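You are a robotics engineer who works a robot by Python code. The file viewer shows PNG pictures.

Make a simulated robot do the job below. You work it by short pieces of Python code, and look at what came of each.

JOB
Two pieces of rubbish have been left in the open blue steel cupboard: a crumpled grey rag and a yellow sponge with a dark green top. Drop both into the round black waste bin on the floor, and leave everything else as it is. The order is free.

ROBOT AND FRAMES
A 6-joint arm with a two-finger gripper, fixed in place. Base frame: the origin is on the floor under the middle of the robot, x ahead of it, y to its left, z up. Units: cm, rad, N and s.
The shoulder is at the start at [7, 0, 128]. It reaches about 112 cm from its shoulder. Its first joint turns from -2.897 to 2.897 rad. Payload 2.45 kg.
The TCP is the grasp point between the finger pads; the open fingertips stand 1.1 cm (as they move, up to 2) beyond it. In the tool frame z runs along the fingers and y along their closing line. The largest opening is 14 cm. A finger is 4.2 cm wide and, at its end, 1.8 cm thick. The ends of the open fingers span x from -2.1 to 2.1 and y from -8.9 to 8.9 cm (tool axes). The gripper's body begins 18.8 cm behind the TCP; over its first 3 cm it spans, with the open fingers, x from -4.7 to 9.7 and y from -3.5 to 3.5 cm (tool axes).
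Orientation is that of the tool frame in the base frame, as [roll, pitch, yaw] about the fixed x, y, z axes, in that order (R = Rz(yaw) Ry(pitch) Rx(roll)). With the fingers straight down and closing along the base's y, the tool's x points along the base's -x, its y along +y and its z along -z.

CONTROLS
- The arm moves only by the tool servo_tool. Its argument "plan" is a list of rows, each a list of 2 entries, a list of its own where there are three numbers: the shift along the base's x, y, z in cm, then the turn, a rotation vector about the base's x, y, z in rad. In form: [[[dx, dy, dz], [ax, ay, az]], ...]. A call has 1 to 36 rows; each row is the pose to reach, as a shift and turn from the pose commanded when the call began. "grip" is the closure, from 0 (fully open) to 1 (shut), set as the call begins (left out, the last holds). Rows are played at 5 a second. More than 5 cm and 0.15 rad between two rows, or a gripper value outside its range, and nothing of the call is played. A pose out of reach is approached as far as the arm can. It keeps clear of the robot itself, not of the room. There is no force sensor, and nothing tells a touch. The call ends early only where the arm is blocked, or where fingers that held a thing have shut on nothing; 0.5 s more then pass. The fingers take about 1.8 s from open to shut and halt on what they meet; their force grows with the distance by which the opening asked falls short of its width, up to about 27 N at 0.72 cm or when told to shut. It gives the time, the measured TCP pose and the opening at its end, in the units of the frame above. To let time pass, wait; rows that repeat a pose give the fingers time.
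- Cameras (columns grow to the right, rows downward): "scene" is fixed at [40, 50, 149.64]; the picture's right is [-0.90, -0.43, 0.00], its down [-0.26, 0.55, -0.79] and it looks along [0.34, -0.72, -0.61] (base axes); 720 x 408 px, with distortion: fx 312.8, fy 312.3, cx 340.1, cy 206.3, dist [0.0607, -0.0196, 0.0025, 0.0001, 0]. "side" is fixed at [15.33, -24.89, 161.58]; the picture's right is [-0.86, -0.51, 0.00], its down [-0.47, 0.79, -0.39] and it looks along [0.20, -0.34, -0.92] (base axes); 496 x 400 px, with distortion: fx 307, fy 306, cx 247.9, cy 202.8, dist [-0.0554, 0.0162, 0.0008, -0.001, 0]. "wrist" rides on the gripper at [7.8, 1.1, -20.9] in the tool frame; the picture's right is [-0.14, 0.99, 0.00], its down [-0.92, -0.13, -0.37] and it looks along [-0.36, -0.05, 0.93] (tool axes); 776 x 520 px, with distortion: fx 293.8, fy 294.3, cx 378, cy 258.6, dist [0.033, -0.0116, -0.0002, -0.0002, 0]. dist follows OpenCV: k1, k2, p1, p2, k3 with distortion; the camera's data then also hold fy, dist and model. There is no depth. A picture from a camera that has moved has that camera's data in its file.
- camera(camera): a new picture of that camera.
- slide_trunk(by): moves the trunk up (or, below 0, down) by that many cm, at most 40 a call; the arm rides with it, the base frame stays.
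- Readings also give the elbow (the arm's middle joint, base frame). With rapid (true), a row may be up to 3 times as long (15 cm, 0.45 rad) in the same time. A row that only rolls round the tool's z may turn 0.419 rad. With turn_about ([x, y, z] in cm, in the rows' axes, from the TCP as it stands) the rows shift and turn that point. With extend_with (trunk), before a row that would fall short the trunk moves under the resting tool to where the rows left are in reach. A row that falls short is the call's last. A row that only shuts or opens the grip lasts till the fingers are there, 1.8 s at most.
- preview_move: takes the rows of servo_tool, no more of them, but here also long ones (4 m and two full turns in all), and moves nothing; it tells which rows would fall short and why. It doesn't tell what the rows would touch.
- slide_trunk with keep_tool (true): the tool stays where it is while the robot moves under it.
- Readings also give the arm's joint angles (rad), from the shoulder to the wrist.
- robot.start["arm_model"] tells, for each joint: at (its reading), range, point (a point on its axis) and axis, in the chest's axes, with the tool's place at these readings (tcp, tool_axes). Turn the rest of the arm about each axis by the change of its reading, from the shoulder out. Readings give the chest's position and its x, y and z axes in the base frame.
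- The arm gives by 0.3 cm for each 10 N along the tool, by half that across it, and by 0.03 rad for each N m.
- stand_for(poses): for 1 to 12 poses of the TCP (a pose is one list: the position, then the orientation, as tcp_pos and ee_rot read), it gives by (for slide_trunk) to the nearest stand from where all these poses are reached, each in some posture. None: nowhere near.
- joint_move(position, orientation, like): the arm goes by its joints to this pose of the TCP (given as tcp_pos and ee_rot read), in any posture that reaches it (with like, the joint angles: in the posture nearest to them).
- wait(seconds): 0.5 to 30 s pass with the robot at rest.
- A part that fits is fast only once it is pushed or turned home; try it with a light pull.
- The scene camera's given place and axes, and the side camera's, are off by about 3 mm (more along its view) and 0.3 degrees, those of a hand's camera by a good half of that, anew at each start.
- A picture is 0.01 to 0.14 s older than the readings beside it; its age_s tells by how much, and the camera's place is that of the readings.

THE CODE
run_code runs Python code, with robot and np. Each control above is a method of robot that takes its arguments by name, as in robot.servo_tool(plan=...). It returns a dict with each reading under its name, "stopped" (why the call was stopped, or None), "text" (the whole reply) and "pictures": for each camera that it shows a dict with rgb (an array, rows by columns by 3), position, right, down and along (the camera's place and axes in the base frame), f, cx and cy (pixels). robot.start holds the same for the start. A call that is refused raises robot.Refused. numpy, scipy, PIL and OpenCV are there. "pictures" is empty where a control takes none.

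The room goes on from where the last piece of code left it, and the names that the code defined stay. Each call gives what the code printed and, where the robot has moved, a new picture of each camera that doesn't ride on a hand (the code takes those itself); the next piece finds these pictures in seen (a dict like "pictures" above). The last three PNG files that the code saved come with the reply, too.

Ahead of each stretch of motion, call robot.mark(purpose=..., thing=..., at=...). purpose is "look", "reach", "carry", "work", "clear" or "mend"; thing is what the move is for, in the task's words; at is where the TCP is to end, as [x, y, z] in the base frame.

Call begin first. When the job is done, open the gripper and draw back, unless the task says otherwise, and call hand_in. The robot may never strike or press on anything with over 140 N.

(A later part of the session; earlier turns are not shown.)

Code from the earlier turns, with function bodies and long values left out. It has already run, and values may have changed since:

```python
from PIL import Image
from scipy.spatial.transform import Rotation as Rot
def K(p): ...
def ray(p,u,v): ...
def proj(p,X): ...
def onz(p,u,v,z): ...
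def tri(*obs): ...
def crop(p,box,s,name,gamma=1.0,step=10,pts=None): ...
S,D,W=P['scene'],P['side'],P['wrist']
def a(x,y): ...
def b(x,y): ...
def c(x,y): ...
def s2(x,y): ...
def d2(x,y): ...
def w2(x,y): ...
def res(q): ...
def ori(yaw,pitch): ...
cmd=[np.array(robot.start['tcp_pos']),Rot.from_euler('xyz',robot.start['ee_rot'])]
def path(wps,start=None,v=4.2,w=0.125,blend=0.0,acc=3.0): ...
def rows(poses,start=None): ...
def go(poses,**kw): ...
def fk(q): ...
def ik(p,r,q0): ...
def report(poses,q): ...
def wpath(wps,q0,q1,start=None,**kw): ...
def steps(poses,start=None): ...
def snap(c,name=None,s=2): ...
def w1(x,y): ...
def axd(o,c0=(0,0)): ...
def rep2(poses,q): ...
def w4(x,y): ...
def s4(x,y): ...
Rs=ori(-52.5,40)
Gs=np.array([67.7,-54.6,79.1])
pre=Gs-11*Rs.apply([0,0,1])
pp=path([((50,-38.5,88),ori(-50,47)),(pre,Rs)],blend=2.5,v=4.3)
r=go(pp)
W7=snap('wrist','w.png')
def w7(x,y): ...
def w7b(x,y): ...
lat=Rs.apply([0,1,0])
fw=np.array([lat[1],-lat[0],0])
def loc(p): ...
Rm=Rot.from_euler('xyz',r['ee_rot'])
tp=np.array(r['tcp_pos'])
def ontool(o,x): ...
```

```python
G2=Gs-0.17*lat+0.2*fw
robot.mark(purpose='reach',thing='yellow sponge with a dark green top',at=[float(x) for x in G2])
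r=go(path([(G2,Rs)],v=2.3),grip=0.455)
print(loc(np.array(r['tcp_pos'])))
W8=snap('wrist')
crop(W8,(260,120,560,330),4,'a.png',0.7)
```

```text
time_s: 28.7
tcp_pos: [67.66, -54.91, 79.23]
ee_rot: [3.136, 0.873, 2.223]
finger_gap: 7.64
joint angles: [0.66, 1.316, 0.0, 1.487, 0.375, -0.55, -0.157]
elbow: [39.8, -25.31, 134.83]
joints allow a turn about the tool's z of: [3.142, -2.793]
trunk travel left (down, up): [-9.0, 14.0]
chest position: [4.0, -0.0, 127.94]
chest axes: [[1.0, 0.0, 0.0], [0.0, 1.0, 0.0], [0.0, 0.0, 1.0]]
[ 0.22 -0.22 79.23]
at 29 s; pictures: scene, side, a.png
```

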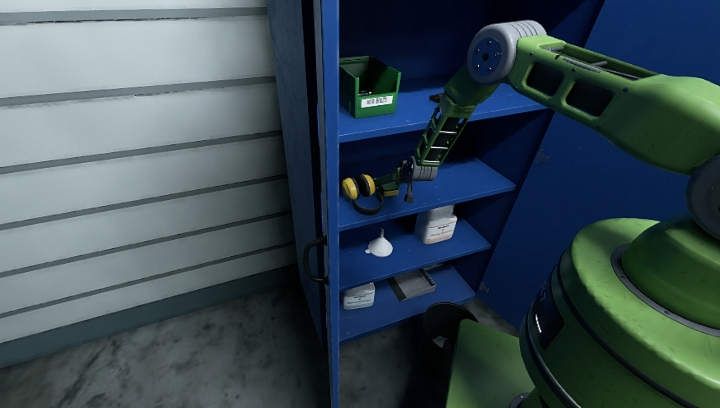

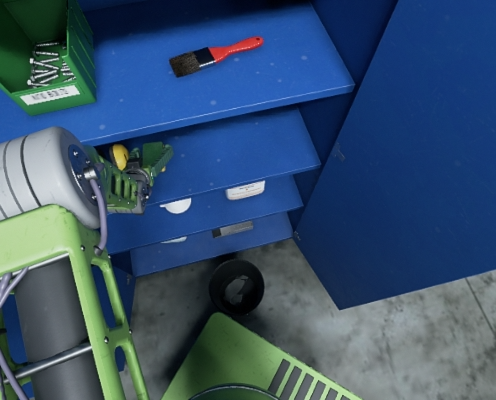

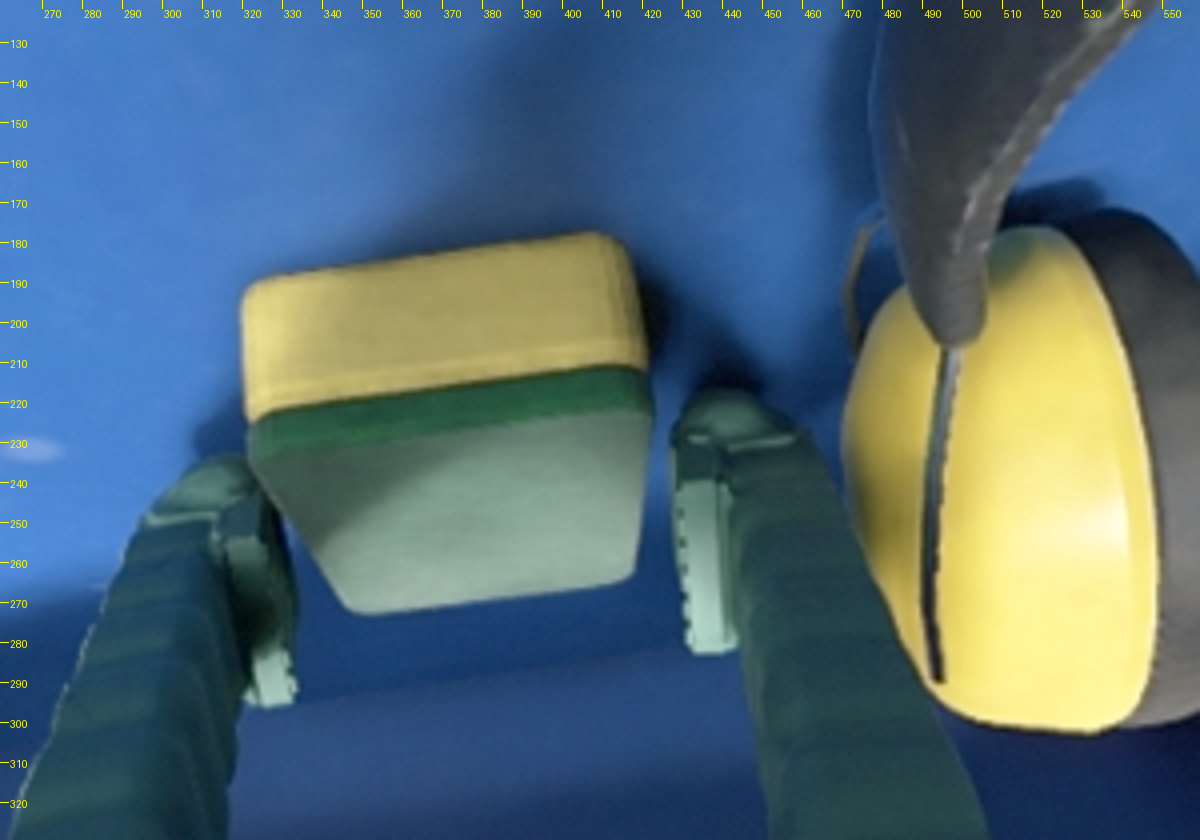

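```python
r=go([(G2,Rs)],grip=0.62)
W9=snap('wrist')
crop(W9,(260,120,560,330),4,'a.png',0.7)
up=G2-6.5*fw-0.8*lat+np.array([0,0,7.0])
drop=np.array([29.7,-39.2,38.0]); Rd=ori(-42,75)
pp=path([(up,Rs),((50,-39.5,86),ori(-50,47)),((31.5,-39.3,58),ori(-44,70)),(drop,Rd)],blend=2,v=4.0)
print(len(pp),steps(pp)); rep2(pp,np.array(r['joint angles']))
print(robot.preview_move(plan=rows(pp))['text'])
```

```text
time_s: 30.1
tcp_pos: [67.62, -54.9, 79.28]
ee_rot: [3.138, 0.874, 2.223]
finger_gap: 5.21
joint angles: [0.66, 1.314, 0.0, 1.489, 0.374, -0.552, -0.155]
elbow: [39.43, -25.31, 134.94]
joints allow a turn about the tool's z of: [3.142, -2.793]
trunk travel left (down, up): [-9.0, 14.0]
chest position: [3.99, 0.01, 127.94]
chest axes: [[1.0, 0.0, 0.0001], [0.0, 1.0, -0.0001], [-0.0001, 0.0001, 1.0]]
24 (np.float64(3.838899629837567), 0.04743477268422762)
[ 67.39 -54.56  79.55] q [ 0.66  1.3   1.51  0.38 -0.56 -0.16] wr_rad 63 cam [ 54.21 -35.57  86.26] r 65 shelves [11.  4. 39.]
[ 66.5  -53.66  80.9 ] q [ 0.65  1.26  1.58  0.37 -0.58 -0.14] wr_rad 62 cam [ 53.32 -34.67  87.62] r 64 shelves [12.  5. 40.]
[ 64.99 -52.14  83.05] q [ 0.65  1.19  1.68  0.36 -0.62 -0.12] wr_rad 60 cam [ 51.8  -33.16  89.78] r 62 shelves [12.  7. 42.]
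[ 62.6  -50.    84.48] q [ 0.65  1.13  1.81  0.33 -0.66 -0.09] wr_rad 57 cam [ 49.39 -31.16  91.52] r 58 shelves [12.  8. 43.]
[ 60.08 -47.8   85.58] q [ 0.65  1.07  1.92  0.3  -0.7  -0.06] wr_rad 54 cam [ 46.83 -29.13  93.01] r 55 shelves [14. 10. 45.]
[ 57.3  -45.46  86.04] q [ 0.65  1.03  2.03  0.27 -0.74 -0.03] wr_rad 51 cam [ 44.01 -27.04  93.99] r 52 shelves [15. 10. 45.]
[ 54.39 -43.18  85.84] q [ 0.66  1.01  2.12  0.23 -0.78 -0.  ] wr_rad 47 cam [ 41.06 -25.08  94.44] r 48 shelves [17. 10. 45.]
[ 51.65 -41.43  84.92] q [ 0.68  1.01  2.19  0.19 -0.81  0.01] wr_rad 45 cam [ 38.33 -23.69  94.25] r 45 shelves [20. 10. 44.]
[ 49.12 -40.23  83.28] q [ 0.7   1.03  2.23  0.15 -0.83  0.02] wr_rad 43 cam [ 35.84 -22.9   93.42] r 43 shelves [22. 11. 43.]
[ 46.78 -39.58  80.91] q [ 0.74  1.07  2.23  0.1  -0.84  0.02] wr_rad 42 cam [ 33.6  -22.72  91.94] r 41 shelves [25. 11. 41.]
[ 44.62 -39.44  77.86] q [ 0.79  1.13  2.21  0.05 -0.83  0.01] wr_rad 41 cam [ 31.6  -23.12  89.84] r 39 shelves [27. 12. 39.]
[ 42.5  -39.42  74.66] q [ 0.84  1.19  2.18  0.   -0.82 -0.01] wr_rad 40 cam [ 29.69 -23.67  87.58] r 38 shelves [28. 13. 36.]
[ 40.39 -39.4   71.45] q [ 0.89  1.25  2.14 -0.04 -0.79 -0.03] wr_rad 40 cam [ 27.81 -24.25  85.29] r 37 shelves [27. 15. 34.]
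[ 38.27 -39.37  68.25] q [ 0.94  1.32  2.09 -0.08 -0.76 -0.06] wr_rad 40 cam [ 25.96 -24.85  82.98] r 36 shelves [27. 17. 32.]
[ 36.16 -39.35  65.05] q [ 0.98  1.38  2.03 -0.12 -0.72 -0.08] wr_rad 40 cam [ 24.16 -25.48  80.63] r 35 shelves [26. 20. 30.]
[ 34.24 -39.33  61.77] q [ 1.03  1.44  1.97 -0.15 -0.67 -0.11] wr_rad 39 cam [ 22.55 -26.09  78.13] r 34 shelves [26. 22. 28.]
[ 32.72 -39.31  58.36] q [ 1.06  1.51  1.89 -0.17 -0.63 -0.13] wr_rad 40 cam [ 21.32 -26.62  75.34] r 34 shelves [25. 24. 27.]
[ 31.61 -39.29  54.81] q [ 1.08  1.59  1.8  -0.19 -0.58 -0.14] wr_rad 40 cam [ 20.45 -27.06  72.28] r 34 shelves [26. 26. 25.]
[ 30.91 -39.27  51.11] q [ 1.1   1.67  1.7  -0.21 -0.54 -0.15] wr_rad 40 cam [ 19.94 -27.4   68.95] r 34 shelves [26. 27. 24.]
[ 30.54 -39.25  47.29] q [ 1.1   1.76  1.58 -0.22 -0.49 -0.14] wr_rad 40 cam [ 19.71 -27.67  65.41] r 34 shelves [27. 29. 23.]
[ 30.19 -39.23  43.48] q [ 1.11  1.85  1.45 -0.24 -0.43 -0.13] wr_rad 41 cam [ 19.52 -27.93  61.86] r 34 shelves [28. 30. 22.]
[ 29.92 -39.21  40.43] q [ 1.11  1.92  1.33 -0.27 -0.38 -0.11] wr_rad 41 cam [ 19.36 -28.14  59.01] r 34 shelves [30. 30. 22.]
[ 29.75 -39.2   38.6 ] q [ 1.11  1.97  1.26 -0.29 -0.35 -0.09] wr_rad 41 cam [ 19.27 -28.26  57.3 ] r 34 shelves [31. 30. 22.]
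[ 29.7 -39.2  38. ] q [ 1.11  1.99  1.23 -0.3  -0.33 -0.09] wr_rad 41 cam [ 19.24 -28.3   56.74] r 34 shelves [31. 30. 22.]
every row is in reach
at 30 s; pictures: scene, side, a.png
```

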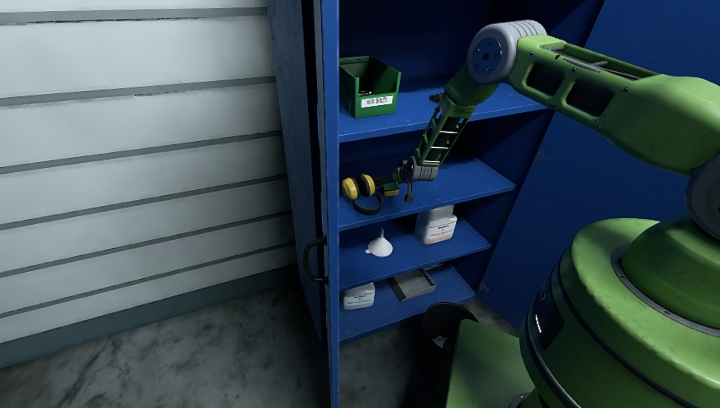

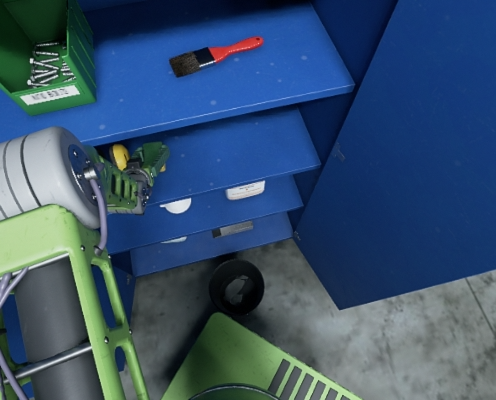

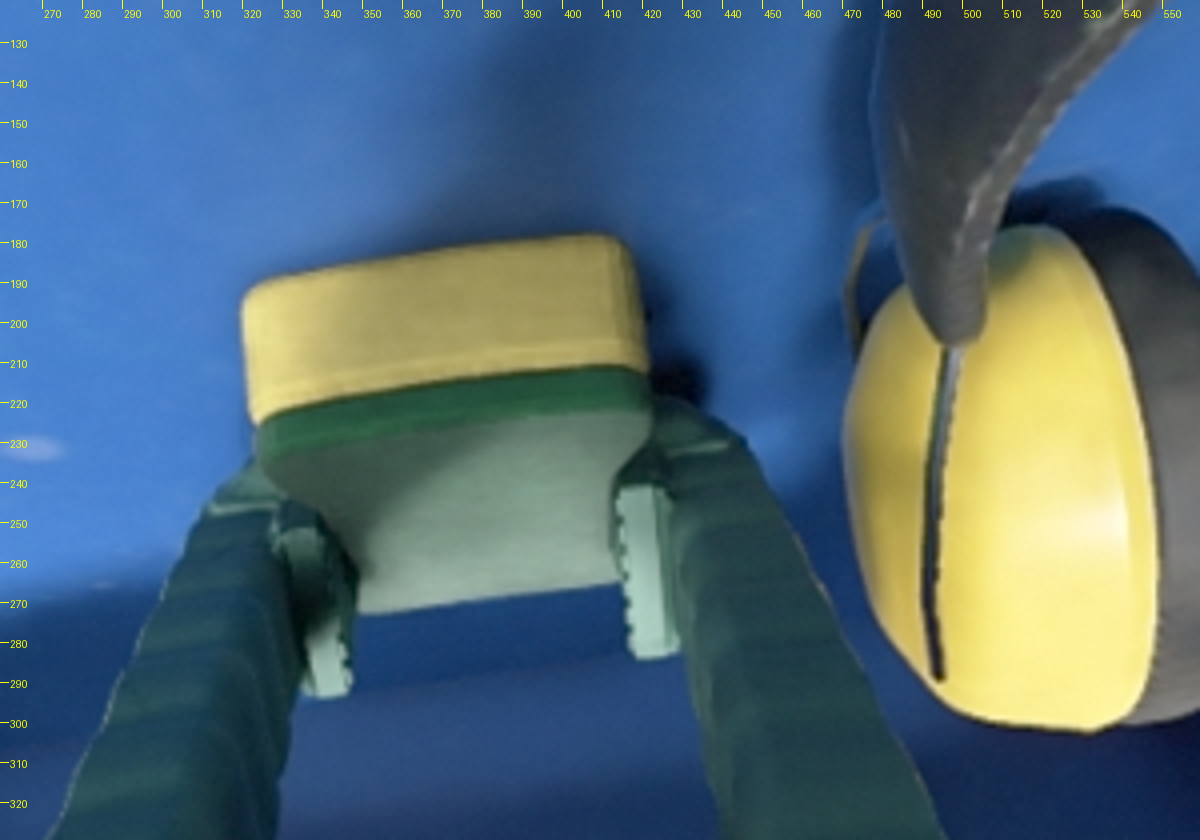

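```python
robot.mark(purpose='carry',thing='yellow sponge with a dark green top',at=[float(x) for x in drop])
r=go(pp)
W10=snap('wrist')
crop(W10,(200,0,560,320),3,'a.png',0.6,step=20,pts=[[r['tcp_pos'][0],r['tcp_pos'][1],27],[r['tcp_pos'][0],r['tcp_pos'][1],1]])
```

```text
time_s: 35.4
tcp_pos: [29.81, -39.11, 38.01]
ee_rot: [3.141, 0.259, 2.407]
finger_gap: 5.37
joint angles: [1.112, 1.986, 0.0, 1.227, -0.305, -0.325, -0.075]
elbow: [23.13, -33.01, 107.35]
joints allow a turn about the tool's z of: [2.967, -2.967]
trunk travel left (down, up): [-9.0, 14.0]
chest position: [4.02, 0.01, 127.94]
chest axes: [[1.0, 0.0, -0.0001], [0.0, 1.0, -0.0001], [0.0001, 0.0001, 1.0]]
at 35 s; pictures: scene, side, a.png
```

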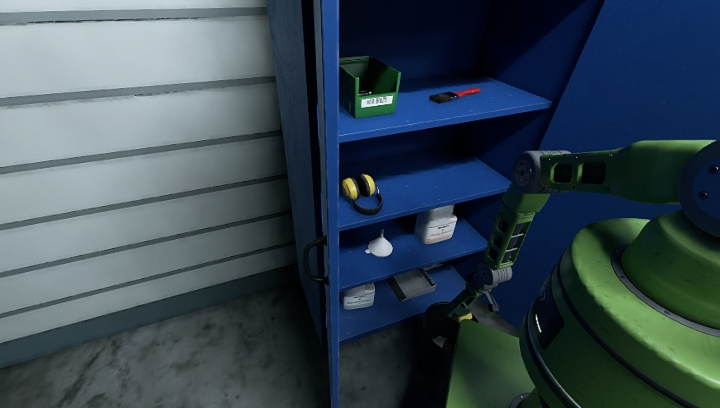

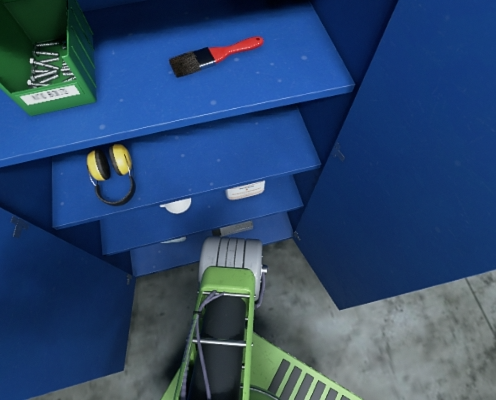

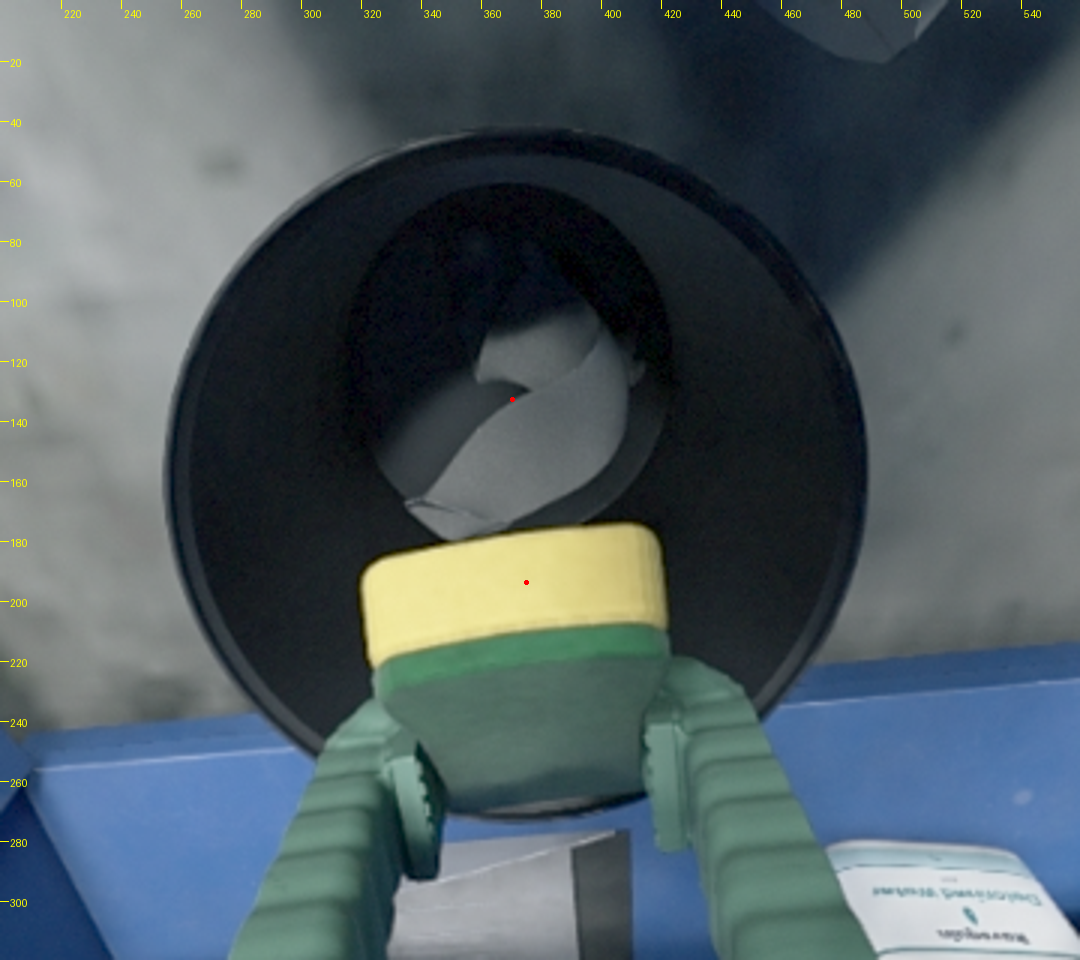

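```python
end=np.array([29.7,-39.2,56.0])
robot.mark(purpose='clear',thing='yellow sponge with a dark green top',at=[float(x) for x in end])
r=go([(drop,Rd)],grip=0.0)
W11=snap('wrist')
r=go(path([(end,Rd)]))
W12=snap('wrist')
crop(W11,(200,0,560,320),3,'a.png',0.6,step=20);crop(W12,(200,0,560,320),3,'b.png',0.6,step=20)
Sf=snap('scene')
Image.fromarray(np.hstack([np.array(S['rgb'])[40:380,320:560],np.array(Sf['rgb'])[40:380,320:560]]).astype(np.uint8)).resize((1440,1020),Image.LANCZOS).save('c.png')
```

```text
time_s: 37.1
tcp_pos: [29.82, -39.13, 38.01]
ee_rot: [3.141, 0.256, 2.406]
finger_gap: 14.03
joint angles: [1.112, 1.986, 0.0, 1.227, -0.304, -0.326, -0.077]
elbow: [23.13, -33.01, 107.35]
joints allow a turn about the tool's z of: [2.967, -2.967]
trunk travel left (down, up): [-9.0, 14.0]
chest position: [4.0, -0.0, 127.94]
chest axes: [[1.0, 0.0, 0.0], [0.0, 1.0, 0.0], [0.0, 0.0, 1.0]]
time_s: 39.1
tcp_pos: [29.67, -39.28, 56.01]
ee_rot: [3.139, 0.26, 2.405]
finger_gap: 14.03
joint angles: [1.112, 1.539, 0.0, 1.812, -0.216, -0.457, -0.169]
elbow: [25.61, -37.22, 125.37]
joints allow a turn about the tool's z of: [3.142, -2.793]
trunk travel left (down, up): [-9.0, 14.0]
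chest position: [4.01, -0.0, 127.93]
chest axes: [[1.0, 0.0, -0.0001], [0.0, 1.0, 0.0], [0.0001, 0.0, 1.0]]
at 39 s; pictures: scene, side, a.png, b.png, c.png
```

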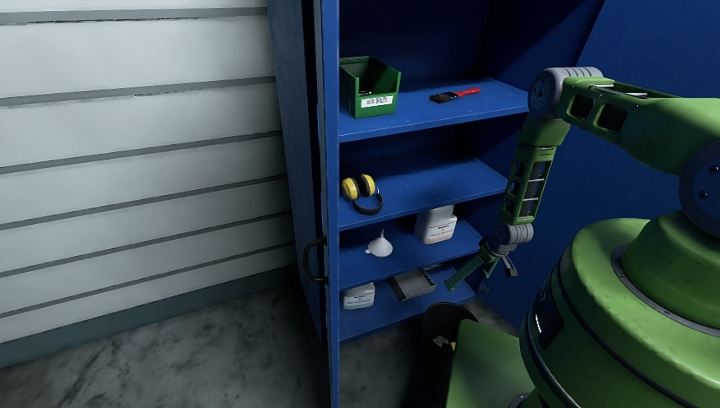

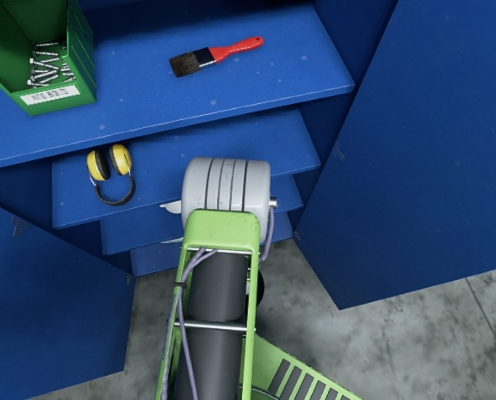

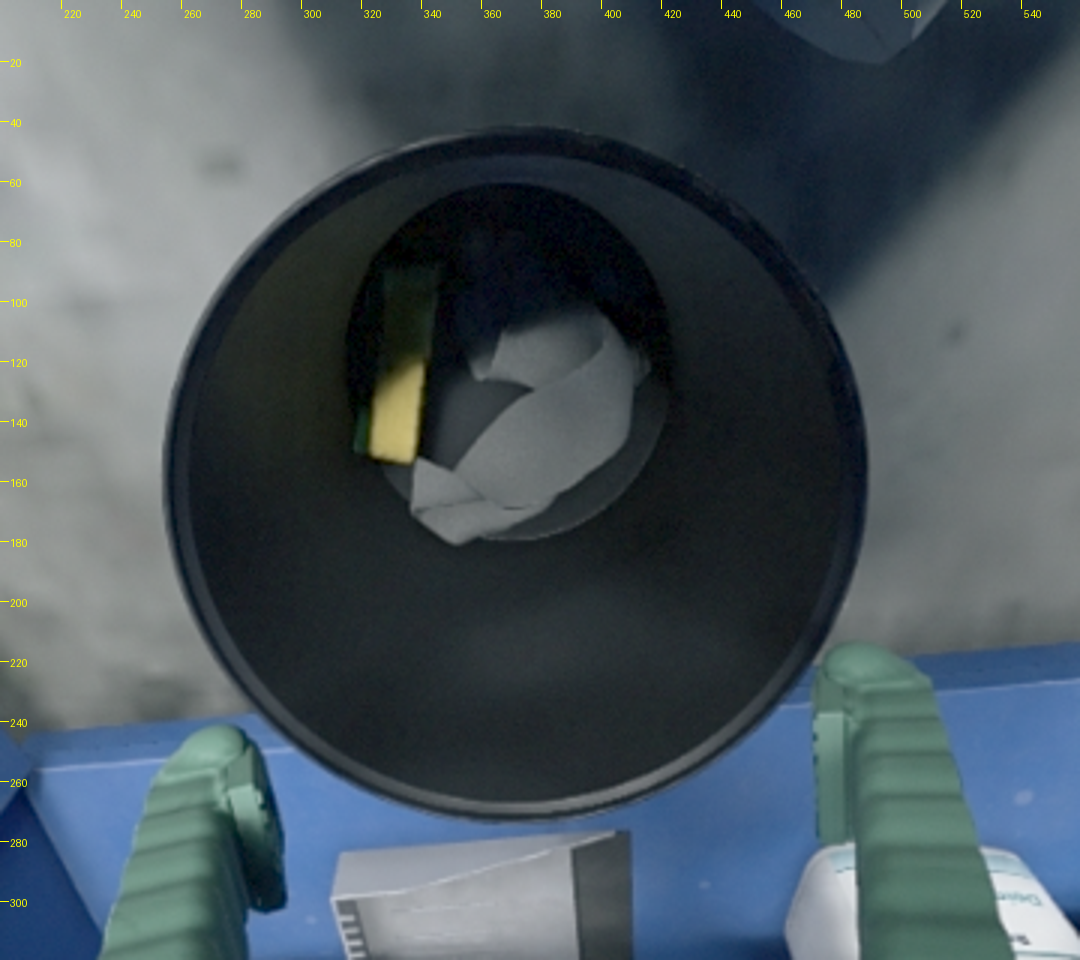

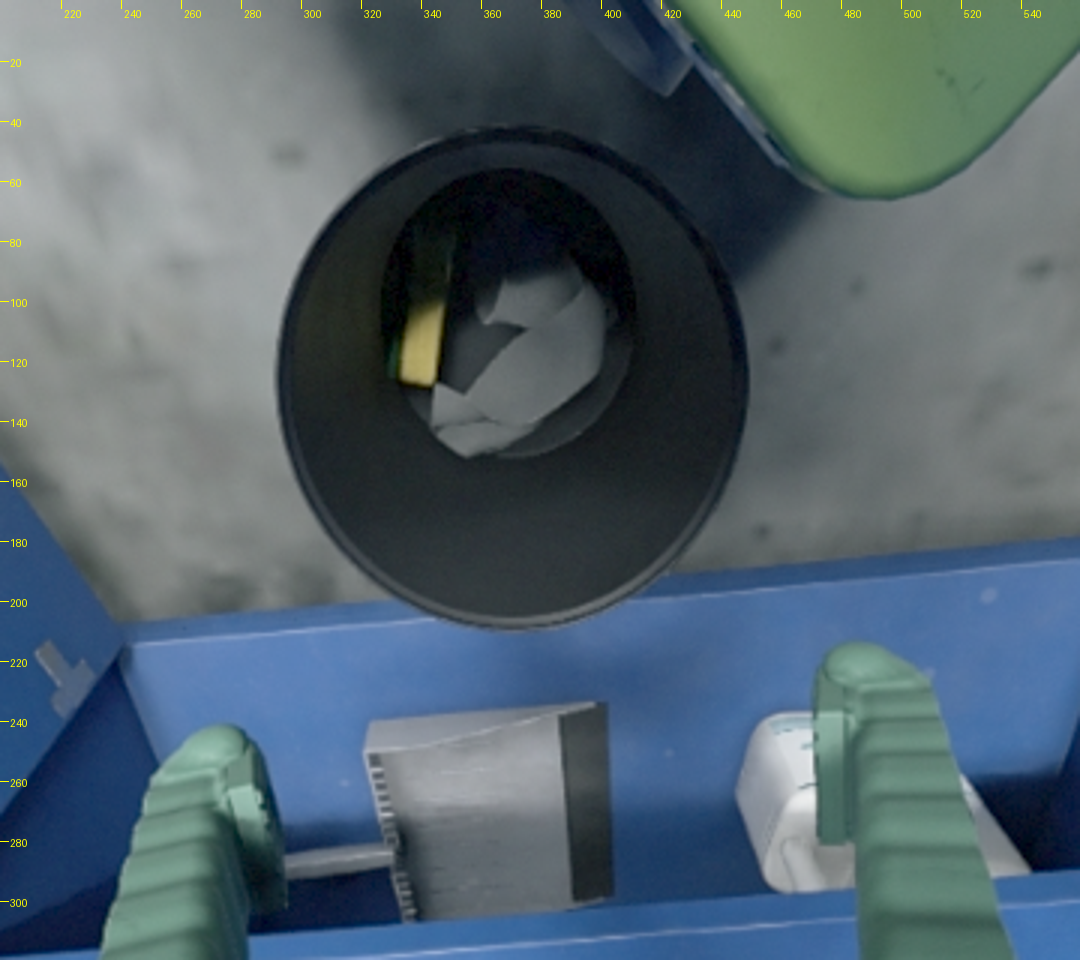

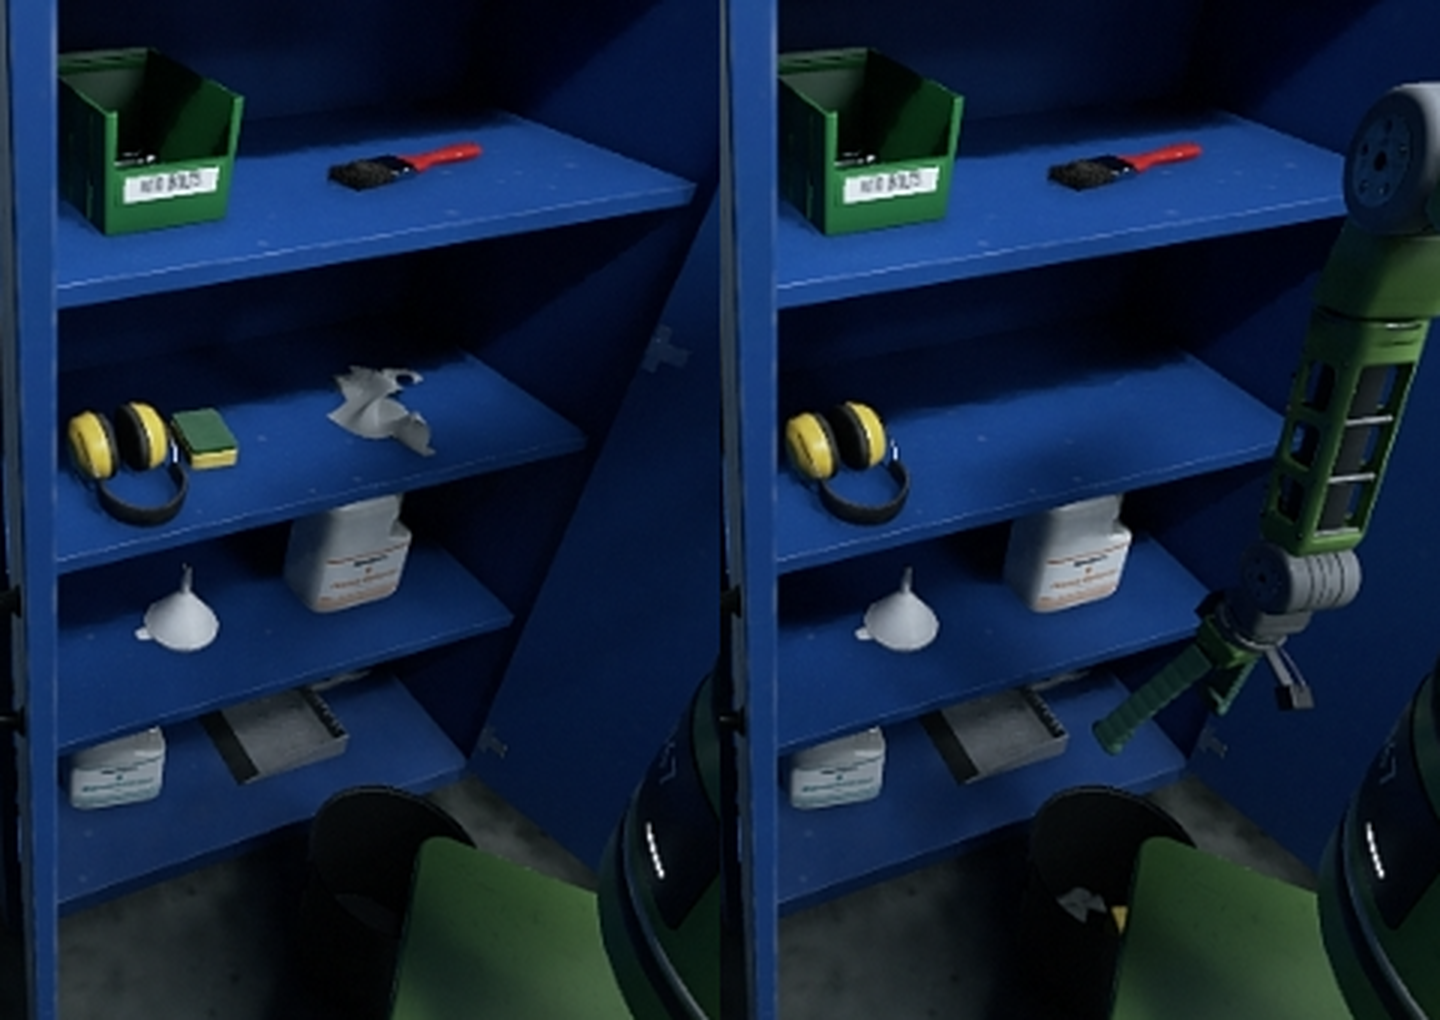

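```python
Df=snap('side')
Image.fromarray(np.hstack([np.array(D['rgb'])[135:215,80:145],np.array(Df['rgb'])[135:215,80:145]]).astype(np.uint8)).resize((1300,800),Image.BICUBIC).save('c.png')
def cen(p,box):
    im=np.array(p['rgb']).astype(float)[box[1]:box[3],box[0]:box[2]]
    m=np.clip(im[...,0]-im[...,2]-20,0,30); v,u=np.indices(m.shape)
    return onz(p,(m*u).sum()/m.sum()+box[0],(m*v).sum()/m.sum()+box[1],81)
for p in (D,Df):
    l,r_=cen(p,(82,140,108,185)),cen(p,(109,140,136,185)); print(l,r_,np.degrees(np.arctan2(*(l-r_)[1::-1])))
```

```text
[ 79.44 -41.25  81.  ] [ 73.26 -47.47  81.  ] 45.222422739538366
[ 79.35 -41.03  81.  ] [ 73.71 -47.56  81.  ] 49.21230233019218
at 39 s; pictures: c.png
```

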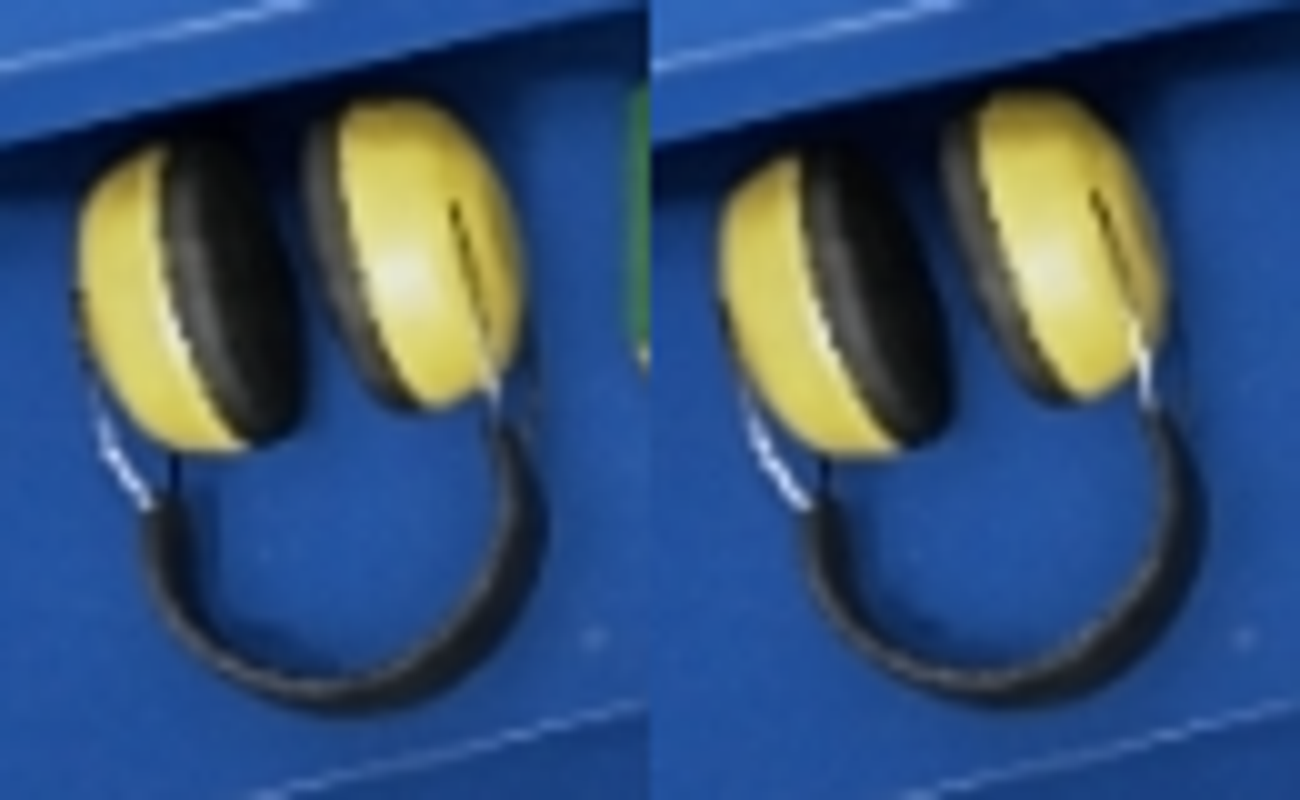

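Request:
hand_in()

```text
Handed in.
```

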